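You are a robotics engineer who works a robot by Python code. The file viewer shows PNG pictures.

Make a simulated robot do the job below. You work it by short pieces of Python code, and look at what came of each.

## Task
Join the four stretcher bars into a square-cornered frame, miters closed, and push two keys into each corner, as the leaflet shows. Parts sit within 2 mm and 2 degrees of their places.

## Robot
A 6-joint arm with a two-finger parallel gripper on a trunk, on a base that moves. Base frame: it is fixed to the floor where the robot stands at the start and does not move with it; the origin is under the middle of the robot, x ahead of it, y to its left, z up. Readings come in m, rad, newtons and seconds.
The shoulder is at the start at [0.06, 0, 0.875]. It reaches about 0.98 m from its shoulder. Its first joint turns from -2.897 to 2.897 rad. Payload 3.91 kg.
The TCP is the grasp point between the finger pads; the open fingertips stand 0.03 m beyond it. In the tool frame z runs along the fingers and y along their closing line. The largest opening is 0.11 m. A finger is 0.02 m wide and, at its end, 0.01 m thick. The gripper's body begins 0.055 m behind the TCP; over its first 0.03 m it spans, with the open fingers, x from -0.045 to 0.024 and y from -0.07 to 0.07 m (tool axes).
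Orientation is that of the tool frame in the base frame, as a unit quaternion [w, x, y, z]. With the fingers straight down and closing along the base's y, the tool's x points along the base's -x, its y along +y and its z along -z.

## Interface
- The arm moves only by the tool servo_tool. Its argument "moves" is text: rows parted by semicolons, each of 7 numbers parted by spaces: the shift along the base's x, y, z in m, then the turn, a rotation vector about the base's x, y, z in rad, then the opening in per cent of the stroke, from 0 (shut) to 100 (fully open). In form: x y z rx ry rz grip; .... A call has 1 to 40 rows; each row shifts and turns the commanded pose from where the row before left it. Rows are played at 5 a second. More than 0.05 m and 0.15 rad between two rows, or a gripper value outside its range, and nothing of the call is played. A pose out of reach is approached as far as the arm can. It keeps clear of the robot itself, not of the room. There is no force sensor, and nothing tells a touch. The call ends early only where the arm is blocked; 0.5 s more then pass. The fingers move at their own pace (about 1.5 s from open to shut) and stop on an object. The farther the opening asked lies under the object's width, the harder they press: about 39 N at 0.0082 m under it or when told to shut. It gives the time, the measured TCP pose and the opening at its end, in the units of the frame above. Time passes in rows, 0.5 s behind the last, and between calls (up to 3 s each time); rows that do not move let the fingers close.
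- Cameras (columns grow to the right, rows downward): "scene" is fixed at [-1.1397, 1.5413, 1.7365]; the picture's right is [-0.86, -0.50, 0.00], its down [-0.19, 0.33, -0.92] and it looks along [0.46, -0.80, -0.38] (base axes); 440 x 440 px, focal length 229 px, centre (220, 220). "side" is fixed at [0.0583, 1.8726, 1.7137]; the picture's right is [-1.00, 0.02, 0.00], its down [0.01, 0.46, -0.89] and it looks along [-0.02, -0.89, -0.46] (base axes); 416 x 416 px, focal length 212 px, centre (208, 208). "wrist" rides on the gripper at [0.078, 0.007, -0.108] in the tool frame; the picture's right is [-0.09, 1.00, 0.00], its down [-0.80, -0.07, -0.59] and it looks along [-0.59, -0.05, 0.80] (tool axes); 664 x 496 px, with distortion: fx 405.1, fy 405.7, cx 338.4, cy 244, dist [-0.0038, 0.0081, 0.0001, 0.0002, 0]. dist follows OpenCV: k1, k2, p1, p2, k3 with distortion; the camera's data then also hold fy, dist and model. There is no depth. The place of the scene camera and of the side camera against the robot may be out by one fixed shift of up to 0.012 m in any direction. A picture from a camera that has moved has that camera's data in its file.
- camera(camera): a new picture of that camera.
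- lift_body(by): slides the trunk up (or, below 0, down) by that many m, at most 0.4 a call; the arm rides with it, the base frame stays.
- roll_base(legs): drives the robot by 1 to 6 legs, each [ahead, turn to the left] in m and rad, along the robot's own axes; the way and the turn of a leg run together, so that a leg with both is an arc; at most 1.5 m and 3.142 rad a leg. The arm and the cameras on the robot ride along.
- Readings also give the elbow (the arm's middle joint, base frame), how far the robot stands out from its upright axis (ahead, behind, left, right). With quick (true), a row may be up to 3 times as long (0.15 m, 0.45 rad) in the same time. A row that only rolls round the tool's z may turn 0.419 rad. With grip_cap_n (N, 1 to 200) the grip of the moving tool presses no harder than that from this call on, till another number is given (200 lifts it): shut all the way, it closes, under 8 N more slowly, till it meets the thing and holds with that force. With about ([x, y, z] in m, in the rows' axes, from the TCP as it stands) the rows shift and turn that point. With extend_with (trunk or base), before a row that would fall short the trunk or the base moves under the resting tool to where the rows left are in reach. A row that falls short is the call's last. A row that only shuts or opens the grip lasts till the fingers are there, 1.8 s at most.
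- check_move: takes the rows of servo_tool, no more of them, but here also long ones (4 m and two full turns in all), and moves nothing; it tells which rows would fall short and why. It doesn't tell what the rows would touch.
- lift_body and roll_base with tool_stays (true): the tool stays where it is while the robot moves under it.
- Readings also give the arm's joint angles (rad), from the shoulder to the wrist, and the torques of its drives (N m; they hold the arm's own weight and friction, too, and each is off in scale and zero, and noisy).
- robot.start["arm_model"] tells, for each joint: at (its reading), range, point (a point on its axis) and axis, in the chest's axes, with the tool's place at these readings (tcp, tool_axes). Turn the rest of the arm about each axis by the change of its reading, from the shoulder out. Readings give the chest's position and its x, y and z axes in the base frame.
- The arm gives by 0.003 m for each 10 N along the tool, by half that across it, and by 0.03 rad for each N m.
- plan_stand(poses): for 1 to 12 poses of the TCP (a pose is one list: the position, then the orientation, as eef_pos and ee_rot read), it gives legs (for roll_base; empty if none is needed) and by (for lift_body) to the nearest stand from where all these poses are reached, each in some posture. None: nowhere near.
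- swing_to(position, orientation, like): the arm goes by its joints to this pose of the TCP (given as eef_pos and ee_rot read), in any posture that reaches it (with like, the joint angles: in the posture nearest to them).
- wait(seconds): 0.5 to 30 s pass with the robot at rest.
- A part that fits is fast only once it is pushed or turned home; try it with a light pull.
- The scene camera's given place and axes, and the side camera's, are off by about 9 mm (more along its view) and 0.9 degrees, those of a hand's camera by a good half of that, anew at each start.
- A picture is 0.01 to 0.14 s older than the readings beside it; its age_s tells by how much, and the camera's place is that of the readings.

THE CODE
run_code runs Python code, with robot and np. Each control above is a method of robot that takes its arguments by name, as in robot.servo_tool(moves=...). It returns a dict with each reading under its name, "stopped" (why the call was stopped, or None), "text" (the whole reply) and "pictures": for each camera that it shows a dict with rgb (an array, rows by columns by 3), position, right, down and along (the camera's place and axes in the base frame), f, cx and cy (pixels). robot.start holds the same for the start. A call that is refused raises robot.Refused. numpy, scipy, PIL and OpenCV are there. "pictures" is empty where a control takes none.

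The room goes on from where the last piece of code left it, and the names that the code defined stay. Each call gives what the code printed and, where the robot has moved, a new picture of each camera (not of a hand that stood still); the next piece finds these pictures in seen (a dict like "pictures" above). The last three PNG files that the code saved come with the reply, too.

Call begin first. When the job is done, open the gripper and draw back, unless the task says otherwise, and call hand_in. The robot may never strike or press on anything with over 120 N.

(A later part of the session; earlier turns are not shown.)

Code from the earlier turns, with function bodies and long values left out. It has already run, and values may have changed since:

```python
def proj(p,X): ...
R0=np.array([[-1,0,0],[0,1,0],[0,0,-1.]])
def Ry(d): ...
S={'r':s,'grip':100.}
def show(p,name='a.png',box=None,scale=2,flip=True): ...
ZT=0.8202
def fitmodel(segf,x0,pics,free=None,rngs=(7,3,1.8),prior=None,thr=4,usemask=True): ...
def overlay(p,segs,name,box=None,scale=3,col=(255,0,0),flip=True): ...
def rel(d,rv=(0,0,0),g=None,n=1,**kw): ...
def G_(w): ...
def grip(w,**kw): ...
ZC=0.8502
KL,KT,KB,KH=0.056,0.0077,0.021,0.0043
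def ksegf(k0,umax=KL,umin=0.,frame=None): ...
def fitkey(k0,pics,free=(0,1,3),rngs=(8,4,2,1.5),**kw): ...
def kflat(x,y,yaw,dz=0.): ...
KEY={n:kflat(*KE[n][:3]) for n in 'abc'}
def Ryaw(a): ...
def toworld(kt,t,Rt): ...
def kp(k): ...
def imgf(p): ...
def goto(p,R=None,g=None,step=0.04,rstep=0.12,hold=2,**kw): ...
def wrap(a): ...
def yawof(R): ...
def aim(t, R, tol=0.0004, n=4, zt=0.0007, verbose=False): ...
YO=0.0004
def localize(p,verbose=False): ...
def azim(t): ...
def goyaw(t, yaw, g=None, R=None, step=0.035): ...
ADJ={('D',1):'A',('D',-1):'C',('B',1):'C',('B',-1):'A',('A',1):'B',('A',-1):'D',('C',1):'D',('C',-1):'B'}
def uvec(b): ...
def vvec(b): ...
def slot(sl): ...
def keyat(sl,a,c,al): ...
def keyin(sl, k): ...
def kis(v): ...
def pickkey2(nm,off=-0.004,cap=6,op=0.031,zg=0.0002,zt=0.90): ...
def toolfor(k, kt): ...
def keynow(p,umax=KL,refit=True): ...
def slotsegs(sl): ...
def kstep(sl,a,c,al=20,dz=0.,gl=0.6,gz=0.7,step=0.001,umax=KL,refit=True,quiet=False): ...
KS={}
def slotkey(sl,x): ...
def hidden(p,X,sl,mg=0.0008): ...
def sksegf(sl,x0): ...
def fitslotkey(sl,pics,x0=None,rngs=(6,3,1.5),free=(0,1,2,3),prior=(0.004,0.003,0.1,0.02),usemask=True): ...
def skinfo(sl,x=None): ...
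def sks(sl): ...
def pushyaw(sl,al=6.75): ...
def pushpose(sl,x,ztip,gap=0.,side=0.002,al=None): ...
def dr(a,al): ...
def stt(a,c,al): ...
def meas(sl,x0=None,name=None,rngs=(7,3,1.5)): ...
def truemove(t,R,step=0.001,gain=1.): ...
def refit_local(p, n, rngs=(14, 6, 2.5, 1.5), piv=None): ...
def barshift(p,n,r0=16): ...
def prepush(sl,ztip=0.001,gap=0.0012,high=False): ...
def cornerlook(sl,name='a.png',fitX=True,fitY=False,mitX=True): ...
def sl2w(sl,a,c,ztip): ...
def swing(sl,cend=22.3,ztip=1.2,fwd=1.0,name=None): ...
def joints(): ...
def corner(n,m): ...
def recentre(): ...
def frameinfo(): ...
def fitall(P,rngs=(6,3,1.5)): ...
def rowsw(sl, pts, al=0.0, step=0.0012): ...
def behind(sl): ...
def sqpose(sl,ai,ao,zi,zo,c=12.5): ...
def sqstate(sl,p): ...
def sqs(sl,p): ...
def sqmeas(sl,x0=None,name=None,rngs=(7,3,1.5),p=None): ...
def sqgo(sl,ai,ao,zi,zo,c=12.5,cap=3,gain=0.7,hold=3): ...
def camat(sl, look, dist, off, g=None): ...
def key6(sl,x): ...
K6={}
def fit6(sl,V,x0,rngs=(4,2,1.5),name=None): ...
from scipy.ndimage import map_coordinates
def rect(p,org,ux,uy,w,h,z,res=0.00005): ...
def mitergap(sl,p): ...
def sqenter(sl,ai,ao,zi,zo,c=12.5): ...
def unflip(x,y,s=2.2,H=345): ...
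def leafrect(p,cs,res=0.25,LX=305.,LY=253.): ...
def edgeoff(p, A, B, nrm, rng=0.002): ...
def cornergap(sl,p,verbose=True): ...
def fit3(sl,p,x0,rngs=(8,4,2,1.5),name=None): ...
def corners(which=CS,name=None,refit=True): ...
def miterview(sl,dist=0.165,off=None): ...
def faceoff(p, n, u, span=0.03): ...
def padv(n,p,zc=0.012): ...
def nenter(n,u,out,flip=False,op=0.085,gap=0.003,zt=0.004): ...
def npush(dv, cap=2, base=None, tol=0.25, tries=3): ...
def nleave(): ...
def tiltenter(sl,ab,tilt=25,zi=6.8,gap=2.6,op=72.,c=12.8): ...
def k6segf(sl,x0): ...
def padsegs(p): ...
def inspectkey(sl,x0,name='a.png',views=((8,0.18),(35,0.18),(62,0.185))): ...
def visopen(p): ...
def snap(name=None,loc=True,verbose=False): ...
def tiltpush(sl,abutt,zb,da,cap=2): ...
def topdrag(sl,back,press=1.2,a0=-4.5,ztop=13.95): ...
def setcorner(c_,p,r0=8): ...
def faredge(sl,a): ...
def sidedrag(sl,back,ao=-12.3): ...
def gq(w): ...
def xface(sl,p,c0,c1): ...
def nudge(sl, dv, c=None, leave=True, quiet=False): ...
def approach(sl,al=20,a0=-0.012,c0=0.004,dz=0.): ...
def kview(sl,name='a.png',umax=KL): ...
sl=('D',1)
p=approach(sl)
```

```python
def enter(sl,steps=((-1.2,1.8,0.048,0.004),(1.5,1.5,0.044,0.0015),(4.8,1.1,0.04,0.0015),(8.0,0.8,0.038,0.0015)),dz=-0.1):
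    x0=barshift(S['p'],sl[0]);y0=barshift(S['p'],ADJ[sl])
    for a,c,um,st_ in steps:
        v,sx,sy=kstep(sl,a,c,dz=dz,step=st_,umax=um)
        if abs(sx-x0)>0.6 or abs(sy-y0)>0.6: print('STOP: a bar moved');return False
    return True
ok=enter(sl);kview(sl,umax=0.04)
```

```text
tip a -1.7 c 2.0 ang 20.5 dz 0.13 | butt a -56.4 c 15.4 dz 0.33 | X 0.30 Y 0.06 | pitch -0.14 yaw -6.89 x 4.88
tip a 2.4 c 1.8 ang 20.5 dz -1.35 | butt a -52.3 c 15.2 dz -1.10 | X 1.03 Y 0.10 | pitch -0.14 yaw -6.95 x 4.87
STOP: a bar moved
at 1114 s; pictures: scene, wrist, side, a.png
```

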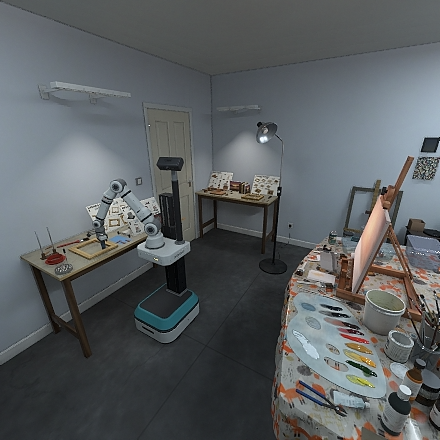

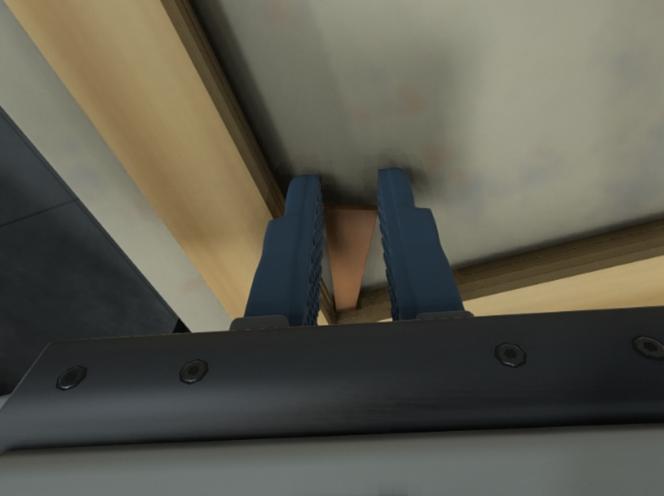

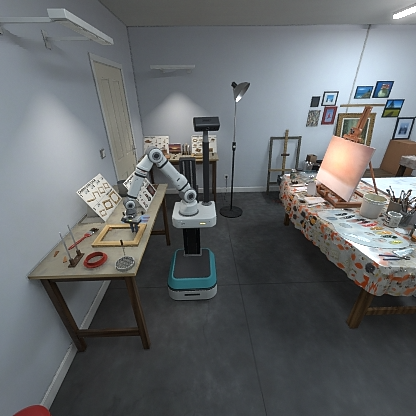

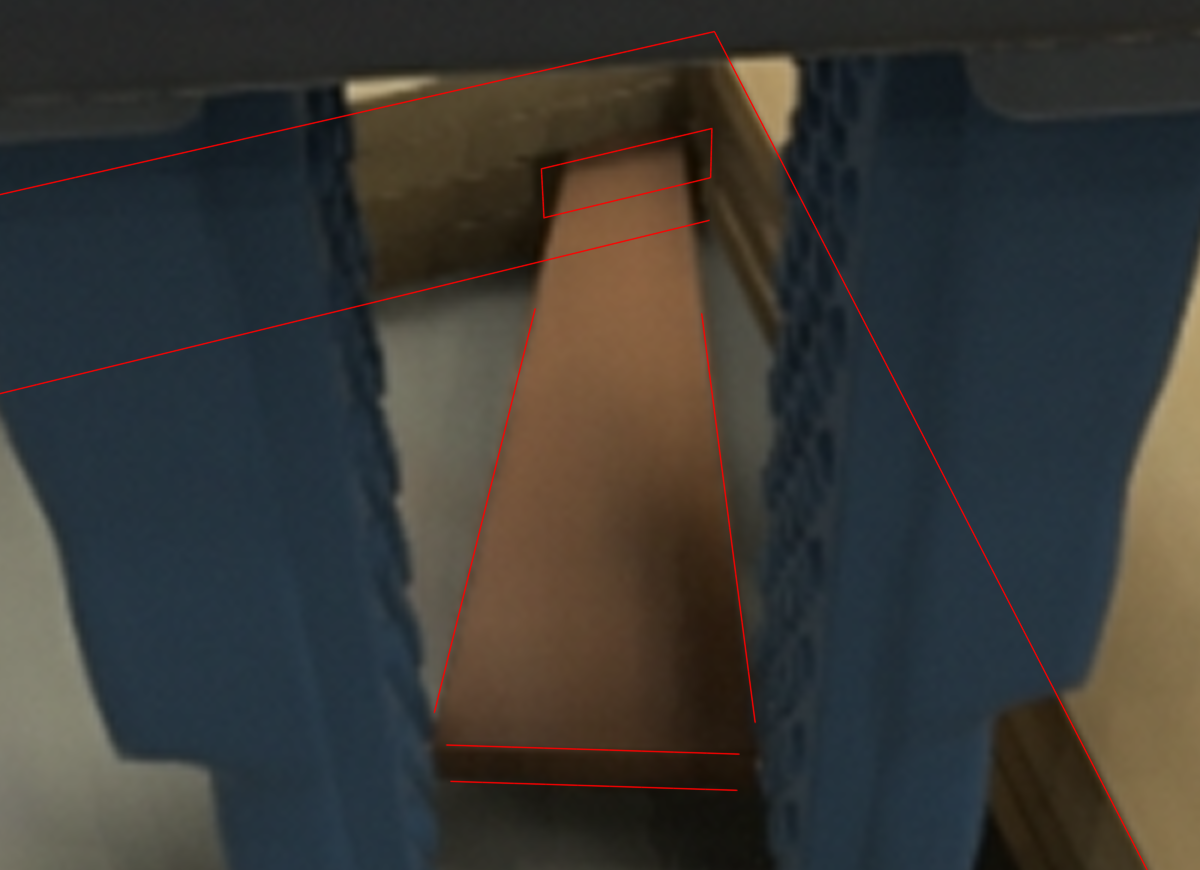

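```python
v,sx,sy=kstep(sl,2.4,1.6,dz=-0.1,gz=0.85,umax=0.04)
if abs(v[3])>0.6: v,sx,sy=kstep(sl,2.6,1.6,dz=-0.1,gz=0.85,umax=0.04)
ok=enter(sl,steps=((5.8,1.1,0.04,0.002),(9.0,0.8,0.038,0.002)));kview(sl,umax=0.04)
```

```text
tip a 2.2 c 1.8 ang 20.6 dz -0.54 | butt a -52.5 c 15.3 dz -0.30 | X 1.05 Y 0.13 | pitch -0.14 yaw -7.04 x 4.87
tip a 5.4 c 1.0 ang 20.6 dz 0.27 | butt a -49.3 c 14.5 dz 0.49 | X 3.11 Y 0.06 | pitch -0.14 yaw -7.03 x 4.87
STOP: a bar moved
at 1116 s; pictures: scene, wrist, side, a.png
```

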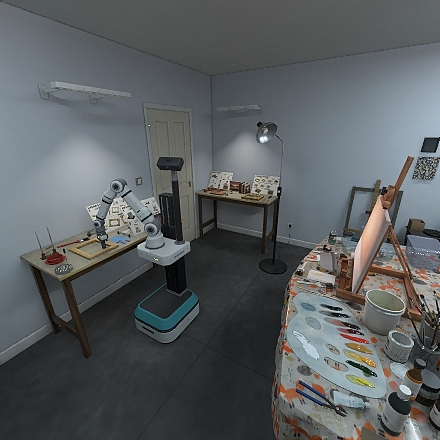

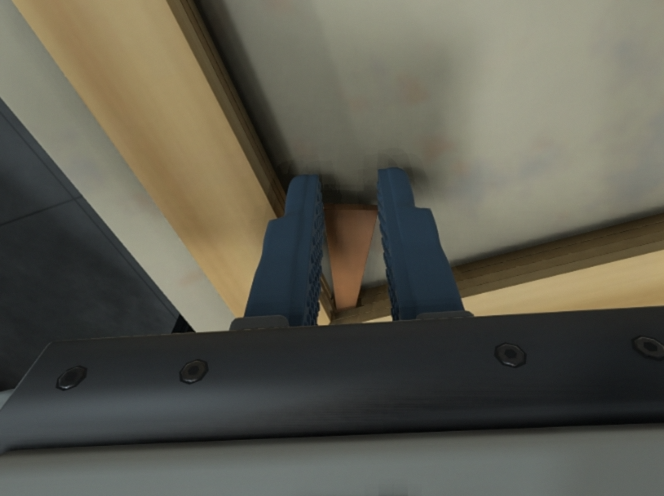

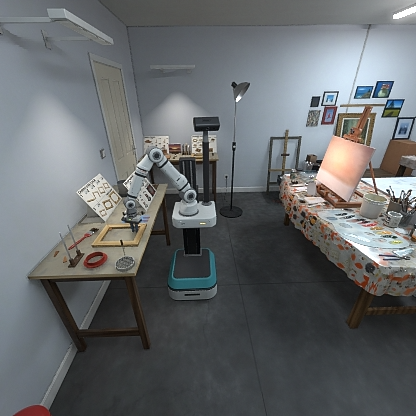

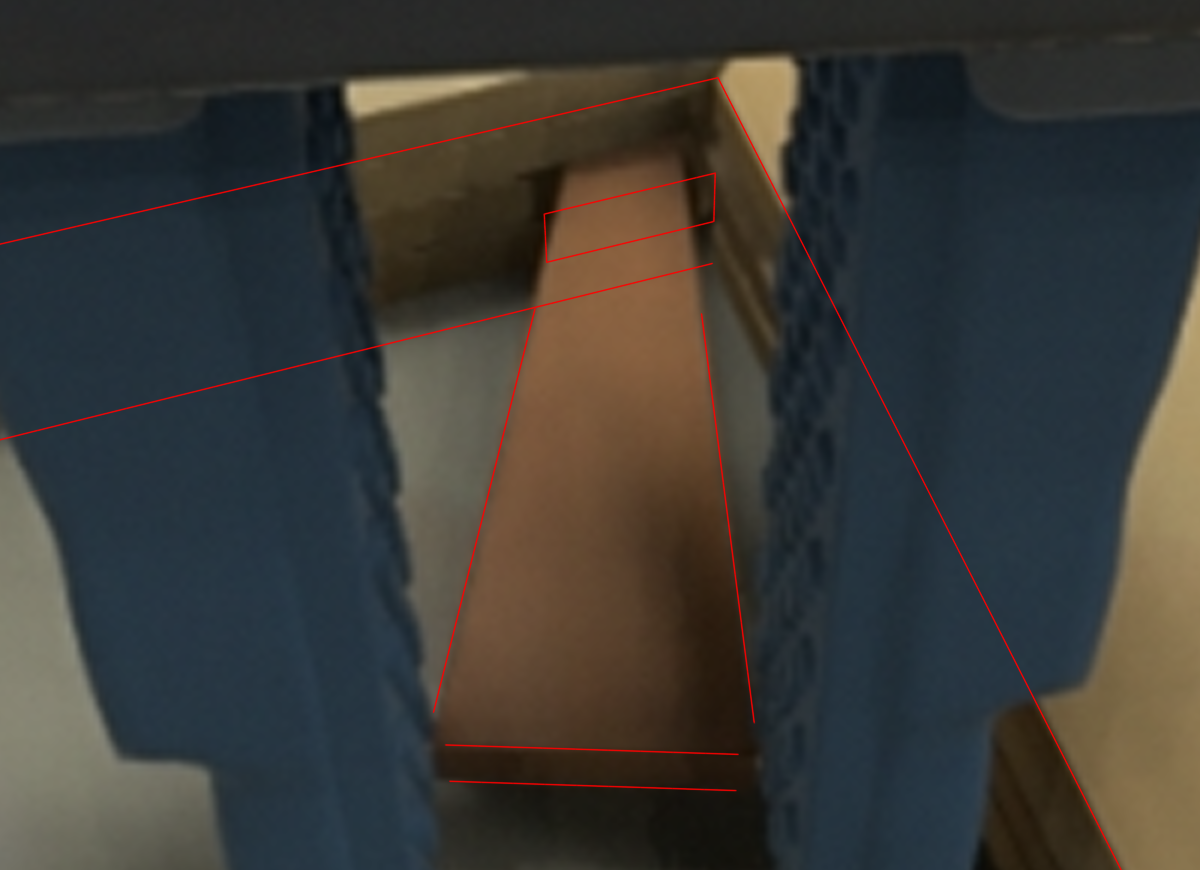

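```python
grip(0,grip_cap_n=2);p=snap();print(p['open'])
v,sx,sy=kstep(sl,5.4,1.1,dz=-0.3,gz=1.0,umax=0.04)
ok=enter(sl,steps=((8.2,0.9,0.04,0.003),(11.0,0.7,0.038,0.003)),dz=-0.2);kview(sl,umax=0.04)
```

```text
0.0206
tip a 5.6 c 1.3 ang 20.5 dz -0.26 | butt a -49.2 c 14.7 dz -0.04 | X 3.42 Y 0.03 | pitch -0.14 yaw -6.95 x 4.87
tip a 7.6 c 0.0 ang 20.4 dz -0.61 | butt a -47.2 c 13.3 dz -0.36 | X 3.39 Y 0.01 | pitch -0.14 yaw -6.83 x 4.88
tip a 10.9 c 0.8 ang 20.5 dz -0.79 | butt a -43.9 c 14.2 dz -0.57 | X 3.38 Y -0.04 | pitch -0.14 yaw -6.85 x 4.86
at 1119 s; pictures: scene, wrist, side, a.png
```

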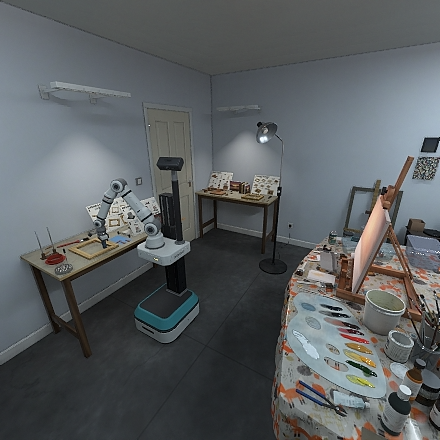

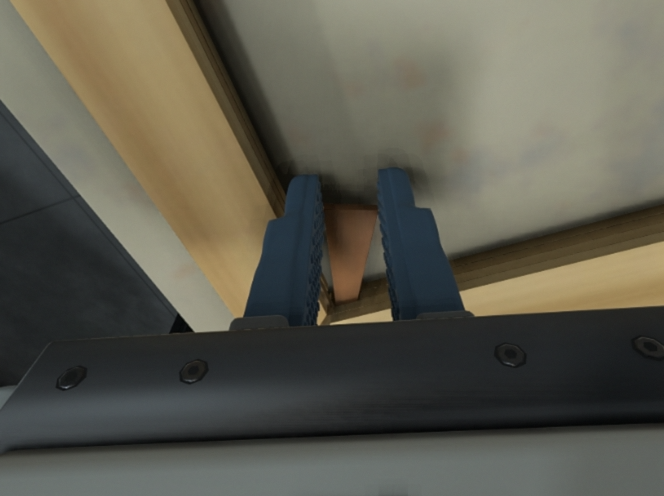

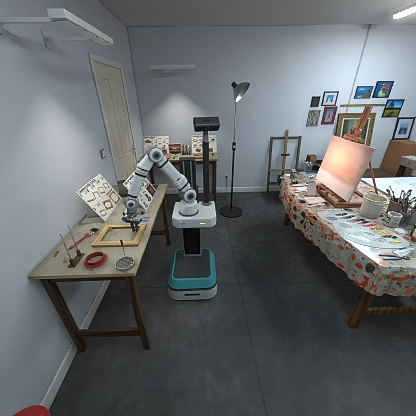

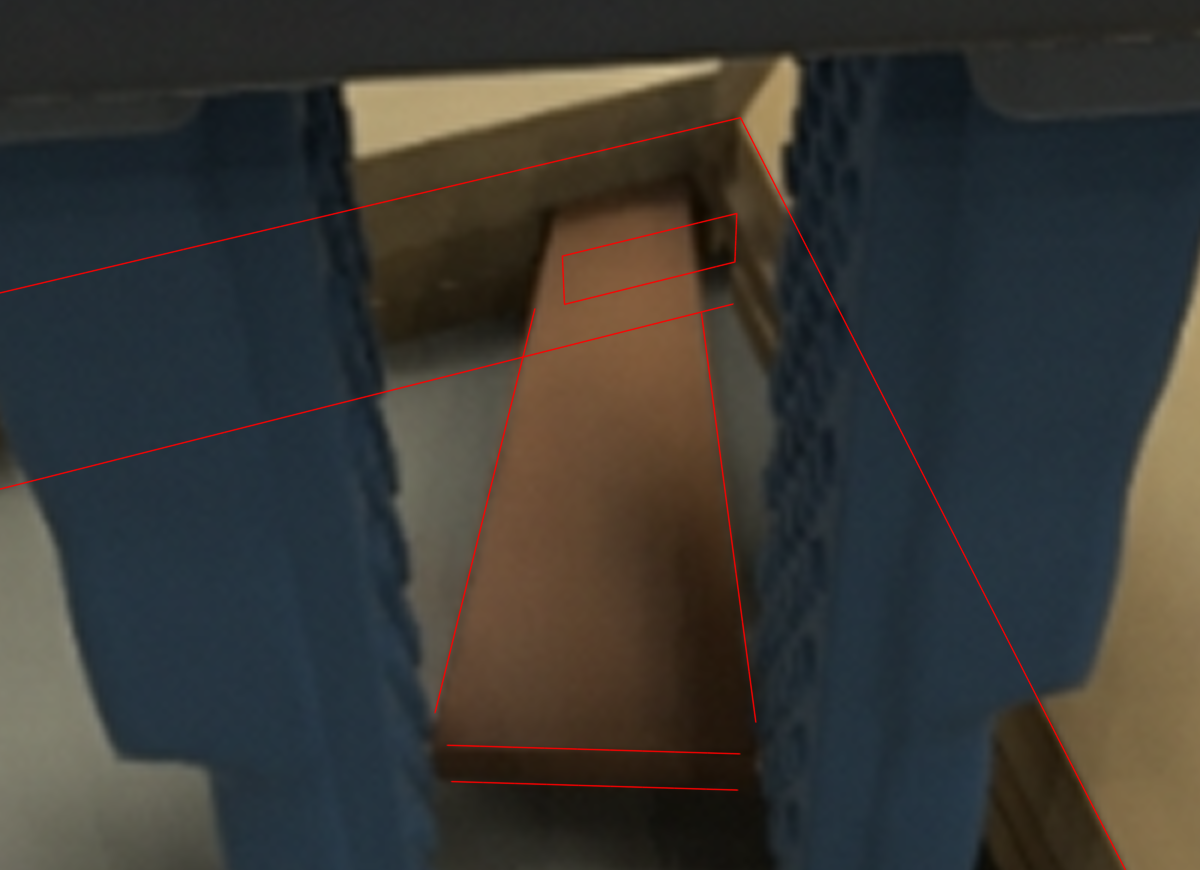

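```python
def release(sl):
    p=S['p'];v=keyin(sl,toworld(S['kt'],p['t'],p['Rt']));sx=barshift(p,sl[0])
    grip(0.0245,grip_cap_n=10);rel((0,0,0.012),n=3);rel((0,0,0.025),n=2);p=snap()
    a=v[0]-sx;dro=min(np.arctan(0.9/(a+2)),np.arctan(4.55/(56-a)) if sl[1]>0 else 1)
    K6[sl]=np.array([v[0]/1e3,v[1]/1e3,np.radians(v[2]),dro,-0.0006,0.]);return p,sx
p,sx=release(sl)
x=K6[sl].copy()
for r_ in(5,2.5,1.5): x,i=fitmodel(k6segf(sl,x),x,[p],free=[0,1,2],rngs=(r_,),prior=[0.002,0.001,0.05,0.06,0.001,0.03])
print(x[:2]*1e3,np.degrees(x[2:4]),i);K6[sl]=x
overlay(p,k6segf(sl,x)(x,p),'a.png',box=(230,130,470,335),scale=4)
```

```text
[11.3519  1.564 ] [20.9037  5.366 ] {'n': 131, 'med': 0.19, 'sd': array([0.06, 0.09, 2.85])}
at 1121 s; pictures: scene, wrist, side, a.png
```

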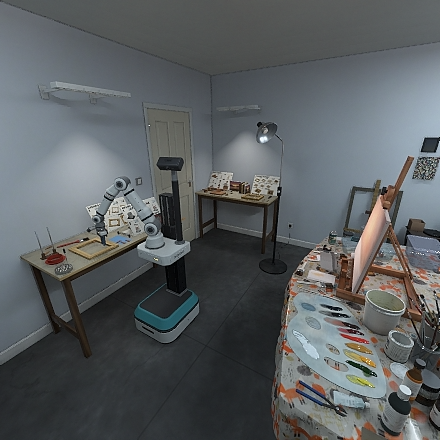

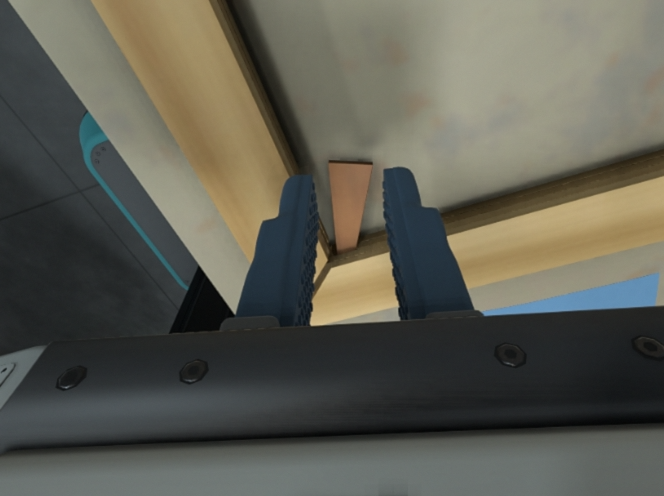

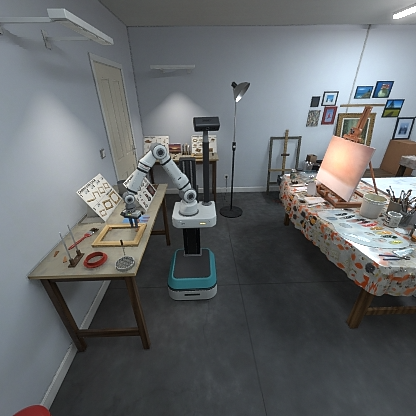

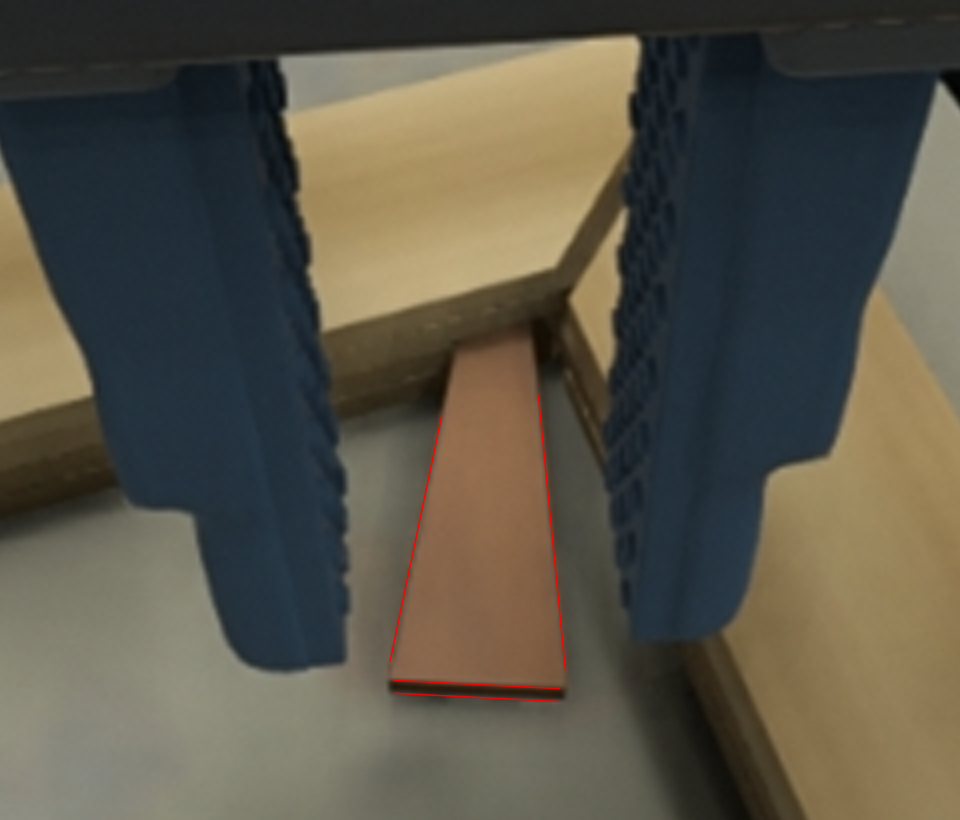

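```python
def kplan(x):
    a,c,al=x[0]*1e3,x[1]*1e3,x[2];d=np.array([np.cos(al),-np.sin(al)]);n=np.array([np.sin(al),np.cos(al)]);tn=np.array([a,c]);bc=tn+n*KT*500-d*KL*1e3
    return np.array([tn,tn+n*KT*1e3,bc+n*KB*500,bc-n*KB*500])
def support(x,n,tc):
    P_=kplan(x);tt=np.array([n[1],-n[0]]);Q=P_[1]+np.linspace(0,1,200)[:,None]*(P_[2]-P_[1]);m=np.abs(Q@tt-tc)<10
    return (Q[m]@n).max()
def swing2(sl,yaw=20.,name='a.png',cend=0.15,ztip=1.4):
    O,e1,e2,zc=slot(sl);x=K6[sl];n=np.array([np.sin(np.radians(yaw)),np.cos(np.radians(yaw))]);tt=np.array([n[1],-n[0]])
    W2=lambda q:e1*q[0]+e2*q[1];fb=kplan(x)[2];tc=fb@tt+1.0;op=105.
    s0=support(x,n,tc)+3.5;mid=n*(s0-op/2)+tt*tc;xt=W2(tt);R=Ryaw(np.arctan2(-xt[1],-xt[0]))
    if abs(wrap(azim(np.r_[O,0])-yawof(R)))>2.8: R=Ryaw(yawof(R)+np.pi)
    t=np.r_[O+W2(mid)/1e3,ZC-0.0003+ztip/1e3]-R[:,1]*YO
    goto([S['cp'][0],S['cp'][1],max(S['cp'][2],0.89)],hold=0);goyaw(np.r_[t[:2],0.885],yawof(R),g=G_(op/1e3));p=snap();bb=S['cp']-p['t']
    goto(t+bb+[0,0,0.0015],step=0.008);p=aim(t,R,tol=0.0015,zt=0.0006,n=3)
    sy=barshift(p,ADJ[sl],r0=6);sy=sy if np.isfinite(sy) else 0.;sx=barshift(p,sl[0],r0=12)
    m=p['t']+p['Rt'][:,1]*YO+p['Rt'][:,2]*0.027;q=np.array([(m[:2]-O)@e1,(m[:2]-O)@e2])*1e3;pad=q@n+p['open']*500
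    xf=x.copy();xf[0]+=0.0012;xf[1]=(cend-sy)/1e3;xf[2]=np.radians(6.75);tr=pad-support(xf,n,q@tt)
    w=gq(p['open']*1e3-2*tr);grip((w+8)/1e3,grip_cap_n=3);grip(w/1e3,grip_cap_n=200);p=snap()
    print('  swung: travel %.1f op %.1f/%.1f ztip %.1f'%(tr,w,p['open']*1e3,(p['t'][2]-ZC)*1e3+0.3),'X %.2f->%.2f Y %.2f->%.2f'%(sx,barshift(p,sl[0],r0=12),sy,barshift(p,ADJ[sl],r0=6)),p['nm'])
    grip(w/1e3+0.008);rel((0,0,0.035),n=3);K6[sl]=xf
    if name: show(p,name,box=(100,0,600,345),scale=2.6)
def toplook(sl,name='b.png',off=25):
    O,e1,e2,zc=slot(sl);t,R=camat(sl,np.r_[O-0.02*e1+0.01*e2,ZT+0.01],0.185,off);goto([S['cp'][0],S['cp'][1],max(S['cp'][2],0.89)],hold=0)
    goyaw(t,np.arctan2(-e2[1],-e2[0]),g=G_(0.098),R=R);p=snap();sx,sy=barshift(p,sl[0],r0=12),barshift(p,ADJ[sl],r0=8);x=K6[sl].copy()
    for it,r_ in enumerate((9,5,2.5,1.5)):
        x,i=fitmodel(k6segf(sl,x),x,[p],free=[0] if it<1 else[0,1,2],rngs=(r_,),prior=[0.004,0.001,0.03,0.06,0.001,0.03])
        a=x[0]*1e3-sx;x[3]=min(np.arctan(0.87/(a+1)),np.arctan(4.55/(56-a)) if sl[1]>0 else 1);x[4]=-0.00055-x[3]*sx/1e3
    K6[sl]=x;KS[sl]=x[:4].copy();P_=kplan(x)
    print('  %s depth %.2f (a %.2f) c %.2f ang %.2f | near butt a %.2f c %.2f | X %.2f Y %.2f'%(sl,a,x[0]*1e3,x[1]*1e3,np.degrees(x[2]),P_[3,0],P_[3,1],sx,sy),i['n'],i['med'],p['nm'])
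    if name:
        u=proj(p,np.r_[O-0.015*e1+0.01*e2,ZT+0.012])[0];overlay(p,k6segf(sl,x)(x,p),name,box=(max(0,int(u[0]-130)),max(0,int(u[1]-90)),int(u[0]+130),int(u[1]+110)),scale=4)
    return p,sx,sy
swing2(sl);p,sx,sy=toplook(sl)
```

```text
swung: travel 17.6 op 69.6/68.7 ztip 1.5 X 3.20->3.38 Y 0.23->0.73 6
  ('D', 1) depth 7.76 (a 12.33) c -1.97 ang 8.83 | near butt a -44.03 c 0.05 | X 4.57 Y 0.52 97 0.4 21
at 1139 s; pictures: scene, wrist, side, a.png, b.png
```

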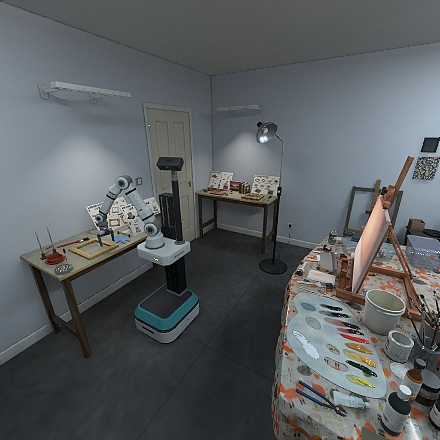

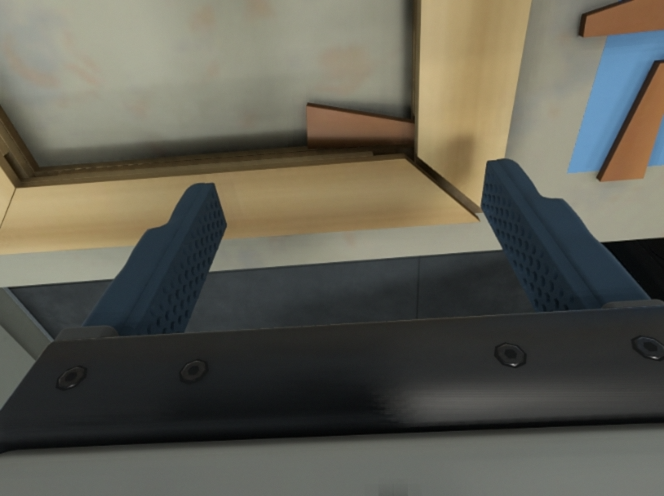

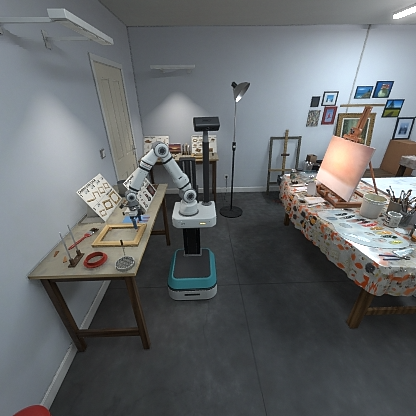

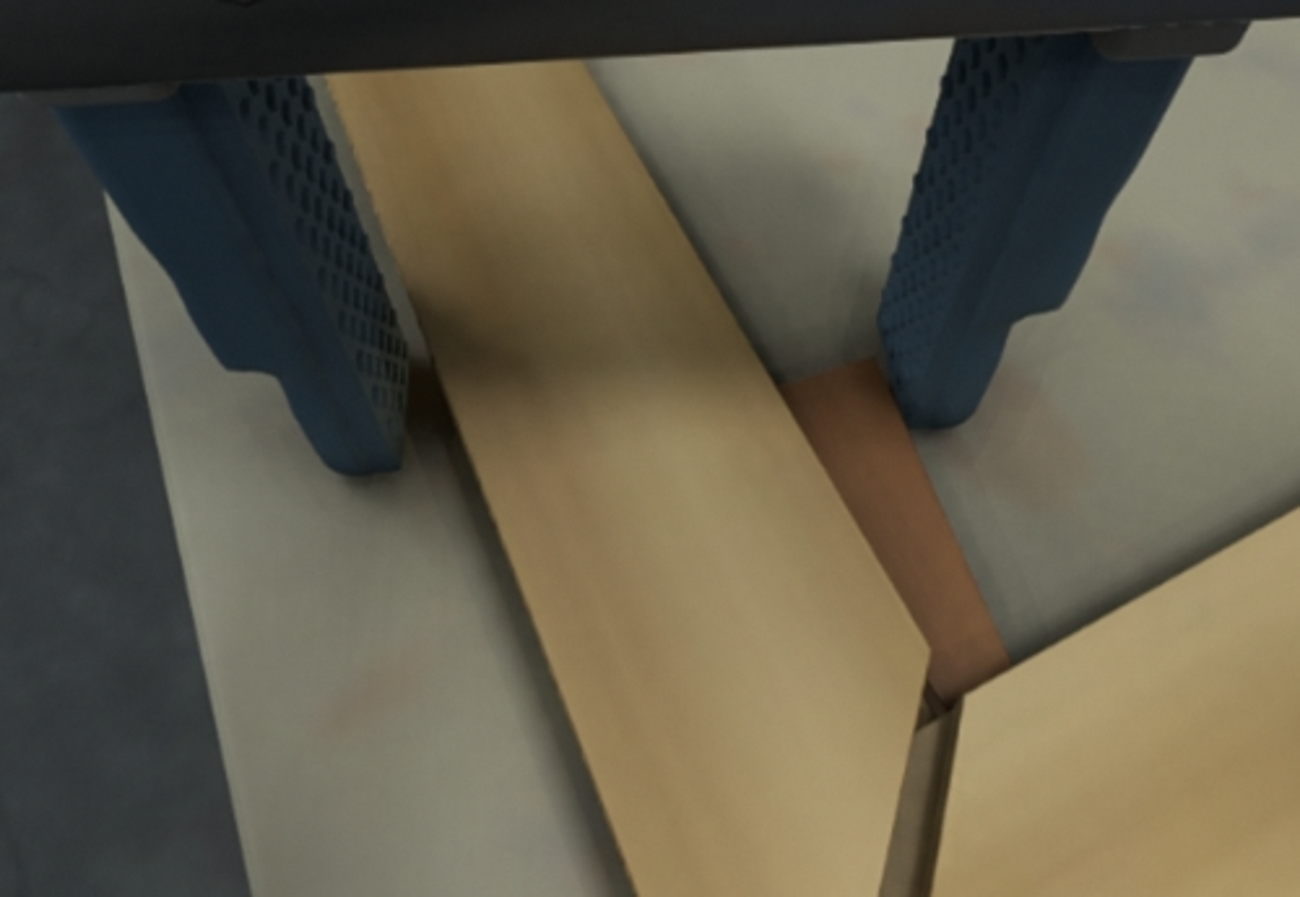

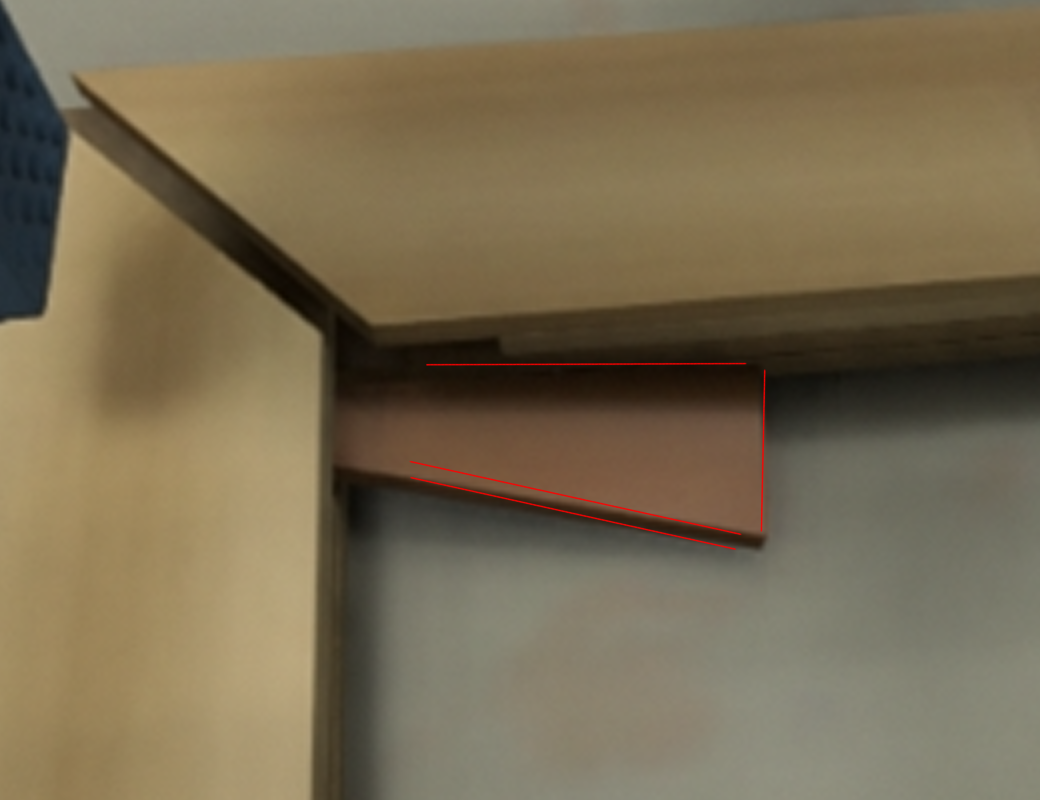

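```python
def squeeze(sl,depth,sx,dend=19.5,xend=0.6,name='a.png',nst=None):
    zi=1.0 if sl[1]>0 else 2.0;zo=zi+5.0;ab=sx+depth-56.4
    p=sqenter(sl,ab-4.0,38+sx+4.3,zi+0.2,zo+0.2)
    sqgo(sl,ab-0.6,38+sx+1.0,zi,zo);p=snap();print('  ',sqs(sl,p),'X %.2f'%barshift(p,sl[0],r0=12))
    n=max(1,int(round((dend-depth)/3.9))) if nst is None else nst;zb=lambda d:-0.87*(56-d)/(d+1)
    for k in range(1,n+1):
        d=depth+(dend-depth)*k/n;X=sx+(xend-sx)*k/n;z=zi+(zb(d)-zb(depth))+0.55*k;off=max(0,(19.8-zo)*(zo-z)/78)
        sqgo(sl,X+d-56.4,38+X+off+0.1,z,zo);p=snap();print('  ',sqs(sl,p),'X %.2f'%barshift(p,sl[0],r0=12))
    if name: show(p,name,box=(150,60,560,330),scale=3.2)
    s_=sqstate(sl,p);x=K6[sl].copy();x[0]=(s_[0]+56.6)/1e3;x[1]=0.0003;x[2]=np.radians(6.75);x[3]=0.04;K6[sl]=x
    grip(p['open']+0.008,grip_cap_n=200);rel((0,0,0.035),n=3)
squeeze(sl,7.8,4.57,dend=19.0,xend=1.0);p,sx,sy=toplook(sl)
```

```text
inner a -44.6 c 12.6 z 1.9 | outer a 44.8 c 12.8 z 6.6 | op 89.5 X -0.12
   inner a -42.2 c 12.4 z 3.3 | outer a 41.9 c 12.8 z 5.5 | op 84.1 X 2.54
   inner a -38.2 c 12.8 z 5.1 | outer a 39.0 c 13.1 z 6.3 | op 77.2 X 0.68
   inner a -36.2 c 12.4 z 5.1 | outer a 39.8 c 12.6 z 5.5 | op 76.0 X 1.32
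  ('D', 1) depth 18.67 (a 20.09) c -0.11 ang 4.69 | near butt a -36.27 c -2.16 | X 1.42 Y 0.51 86 0.2 14
at 1154 s; pictures: scene, wrist, side, a.png, b.png
```

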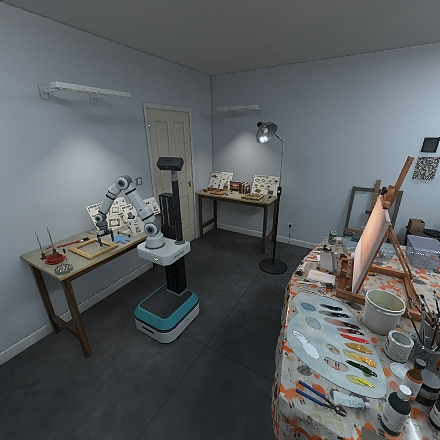

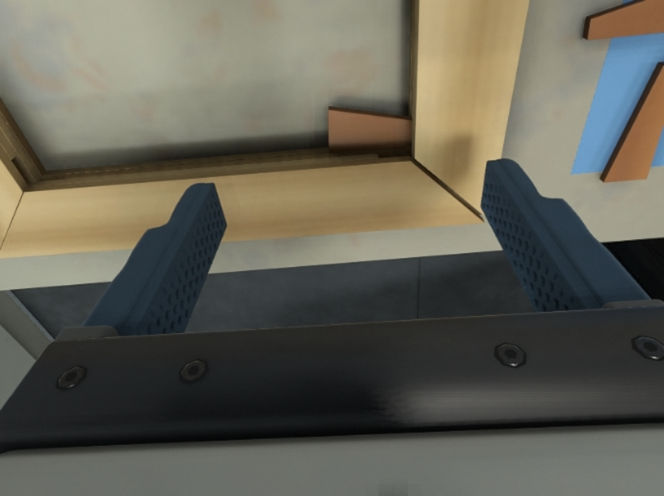

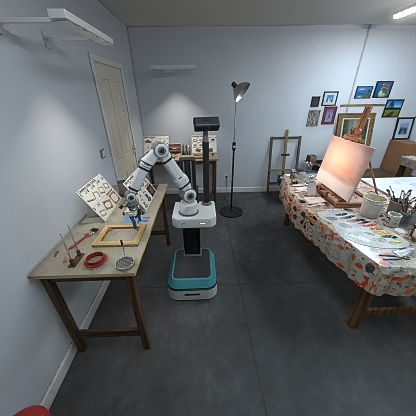

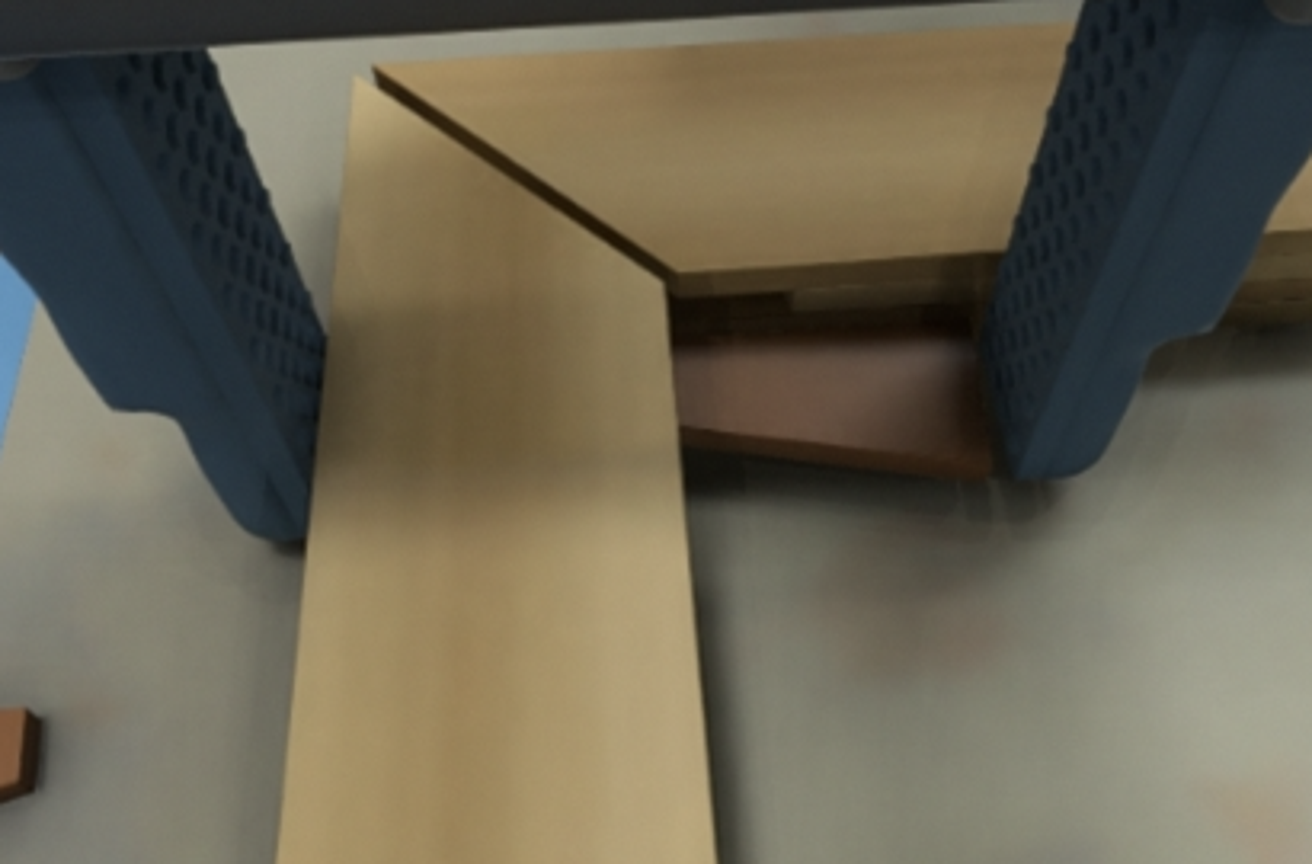

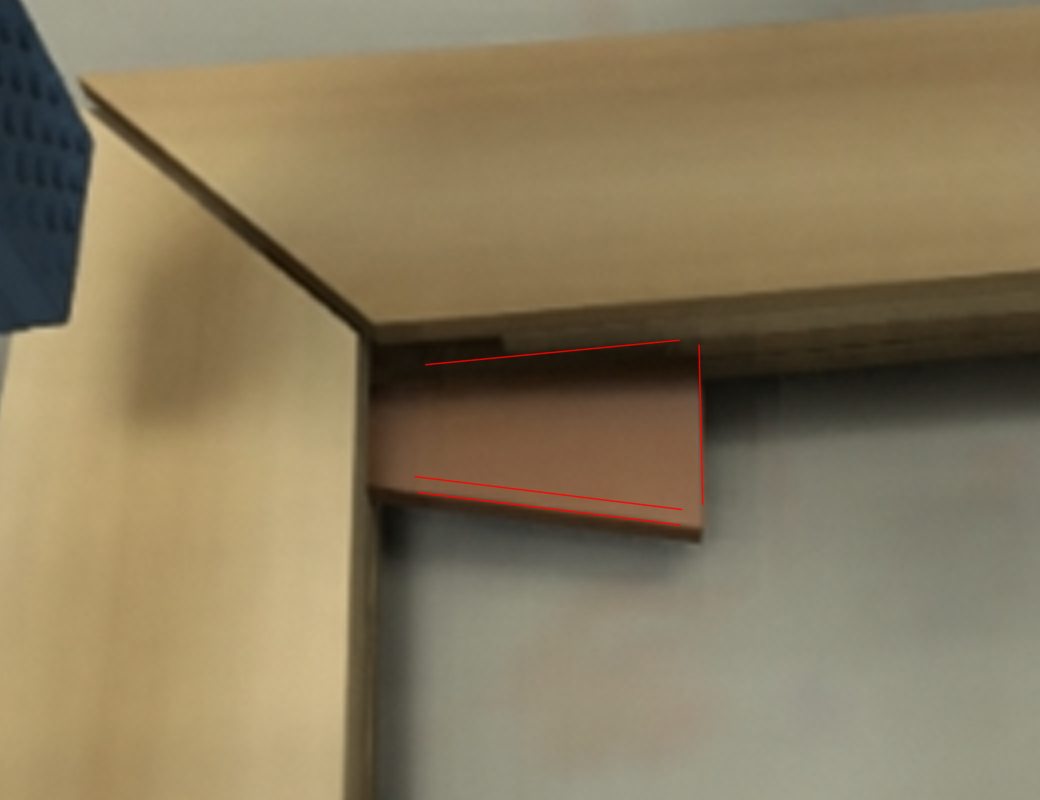

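```python
def escore(p,segs):
    if not len(segs): return 0.
    sg=np.array(segs);fl=imgf(p);tt=np.array([0.17,0.5,0.83]);X=(sg[:,None,0]+tt[None,:,None]*(sg[:,1]-sg[:,0])[:,None]).reshape(-1,3)
    uv=proj(p,X);tg=proj(p,X+1e-2*np.repeat(sg[:,1]-sg[:,0],3,0))-uv;tg/=np.linalg.norm(tg,axis=1)[:,None];nr=np.c_[-tg[:,1],tg[:,0]]*0.9
    ok=(uv[:,1]>2)&(uv[:,1]<495)&(uv[:,0]>2)&(uv[:,0]<661);ok&=p['gm'][np.clip(uv[:,1],0,495).astype(int),np.clip(uv[:,0],0,663).astype(int)]>0
    f=lambda q:np.log(np.stack([map_coordinates(fl[...,ch],[q[:,1],q[:,0]],order=1,mode='nearest') for ch in range(3)],-1)+12)
    return float((np.sqrt(np.linalg.norm(f(uv+nr)-f(uv-nr),axis=1))*ok).sum())
def gridfit(sl,V,x,dirs,grids):
    sf=k6segf(sl,x);best=(-1,x)
    import itertools
    for g in itertools.product(*grids):
        xx=x+np.array(g)@np.array(dirs);s=sum(escore(p,sf(xx,p)) for p in V)
        if s>best[0]: best=(s,xx)
    return best[1]
DA=np.array([1e-3,0,0,0,0,0]);DCt=np.array([0,1e-3,-1/56.,0,0,0]);DCb=np.array([0,0,1/56.,0,0,0]);DZ=np.array([0,0,0,0,1e-3,0]);DB=np.array([0,0,0,-1/45.,12e-3/45,0])
def toplook(sl,name='b.png',off=25,p=None):
    O,e1,e2,zc=slot(sl)
    if p is None:
        t,R=camat(sl,np.r_[O-0.02*e1+0.01*e2,ZT+0.01],0.185,off);goto([S['cp'][0],S['cp'][1],max(S['cp'][2],0.89)],hold=0)
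        goyaw(t,np.arctan2(-e2[1],-e2[0]),g=G_(0.098),R=R);p=snap()
    sx,sy=barshift(p,sl[0],r0=12),barshift(p,ADJ[sl],r0=8);x=K6[sl].copy();x[1]=(0.6-sy)/1e3;x[2]=np.radians(6.75)
    def nat(x):
        a=x[0]*1e3-sx;x[3]=min(np.arctan(0.87/(a+1)),np.arctan(4.55/(56-a)) if sl[1]>0 else 1);x[4]=-0.00055-x[3]*sx/1e3;return a
    nat(x);x=gridfit(sl,[p],x,[DA],[np.arange(-4,4.1,0.25)]);nat(x)
    x=gridfit(sl,[p],x,[DCt,DCb],[np.arange(-0.8,3,0.4),np.arange(-0.8,3.5,0.3)])
    x,i=fitmodel(k6segf(sl,x),x,[p],free=[0,1,2],rngs=(1.5,1.5),prior=[0.004,0.001,0.03,0.06,0.001,0.03]);a=nat(x)
    K6[sl]=x;KS[sl]=x[:4].copy();P_=kplan(x)
    print('  %s depth %.2f (a %.2f) c %.2f ang %.2f | near butt a %.2f c %.2f | X %.2f Y %.2f'%(sl,a,x[0]*1e3,x[1]*1e3,np.degrees(x[2]),P_[3,0],P_[3,1],sx,sy),i['n'],i['med'],p['nm'])
    if name:
        u=proj(p,np.r_[O-0.015*e1+0.01*e2,ZT+0.012])[0];overlay(p,k6segf(sl,x)(x,p),name,box=(max(0,int(u[0]-130)),max(0,int(u[1]-90)),int(u[0]+130),int(u[1]+110)),scale=4)
    return p,sx,sy
p,sx,sy=toplook(sl,p=p);cornergap(sl,p)
```

```text
('D', 1) depth 18.79 (a 20.21) c 1.60 ang 4.89 | near butt a -36.15 c -0.26 | X 1.42 Y 0.51 99 0.12 14
('D', 1) X in/out 1.55 1.42  Y in/out 0.72 0.69 line [-0.14 -0.2  -0.21] gap [2.05 1.89 1.9 ] => D out by 1.64, A out by 1.12
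at 1154 s; pictures: b.png
```

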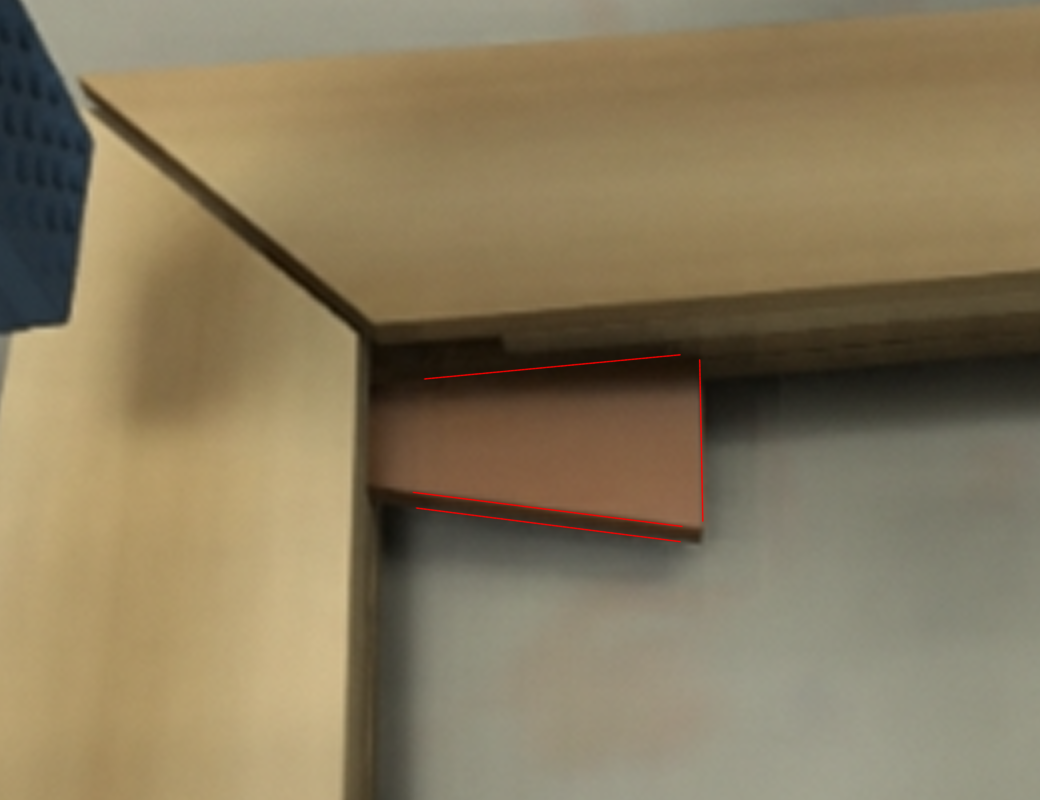

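```python
nudge(('A',-1),-1.55)
p,sx,sy=toplook(sl);g=cornergap(sl,p)
```

```text
nudge ('A', -1) want -1.27 at the finger, moved -1.46; op 84.4/84.2 12
  ('D', 1) depth 18.62 (a 19.99) c 1.35 ang 6.48 | near butt a -36.40 c 1.07 | X 1.37 Y -0.68 104 0.09 15
('D', 1) X in/out 1.58 -1.49  Y in/out -1.16 -1.49 line [1.03 1.19 1.29] gap [0.84 0.77 0.69] => D out by -1.11, A out by 2.20
at 1176 s; pictures: scene, wrist, side, b.png
```

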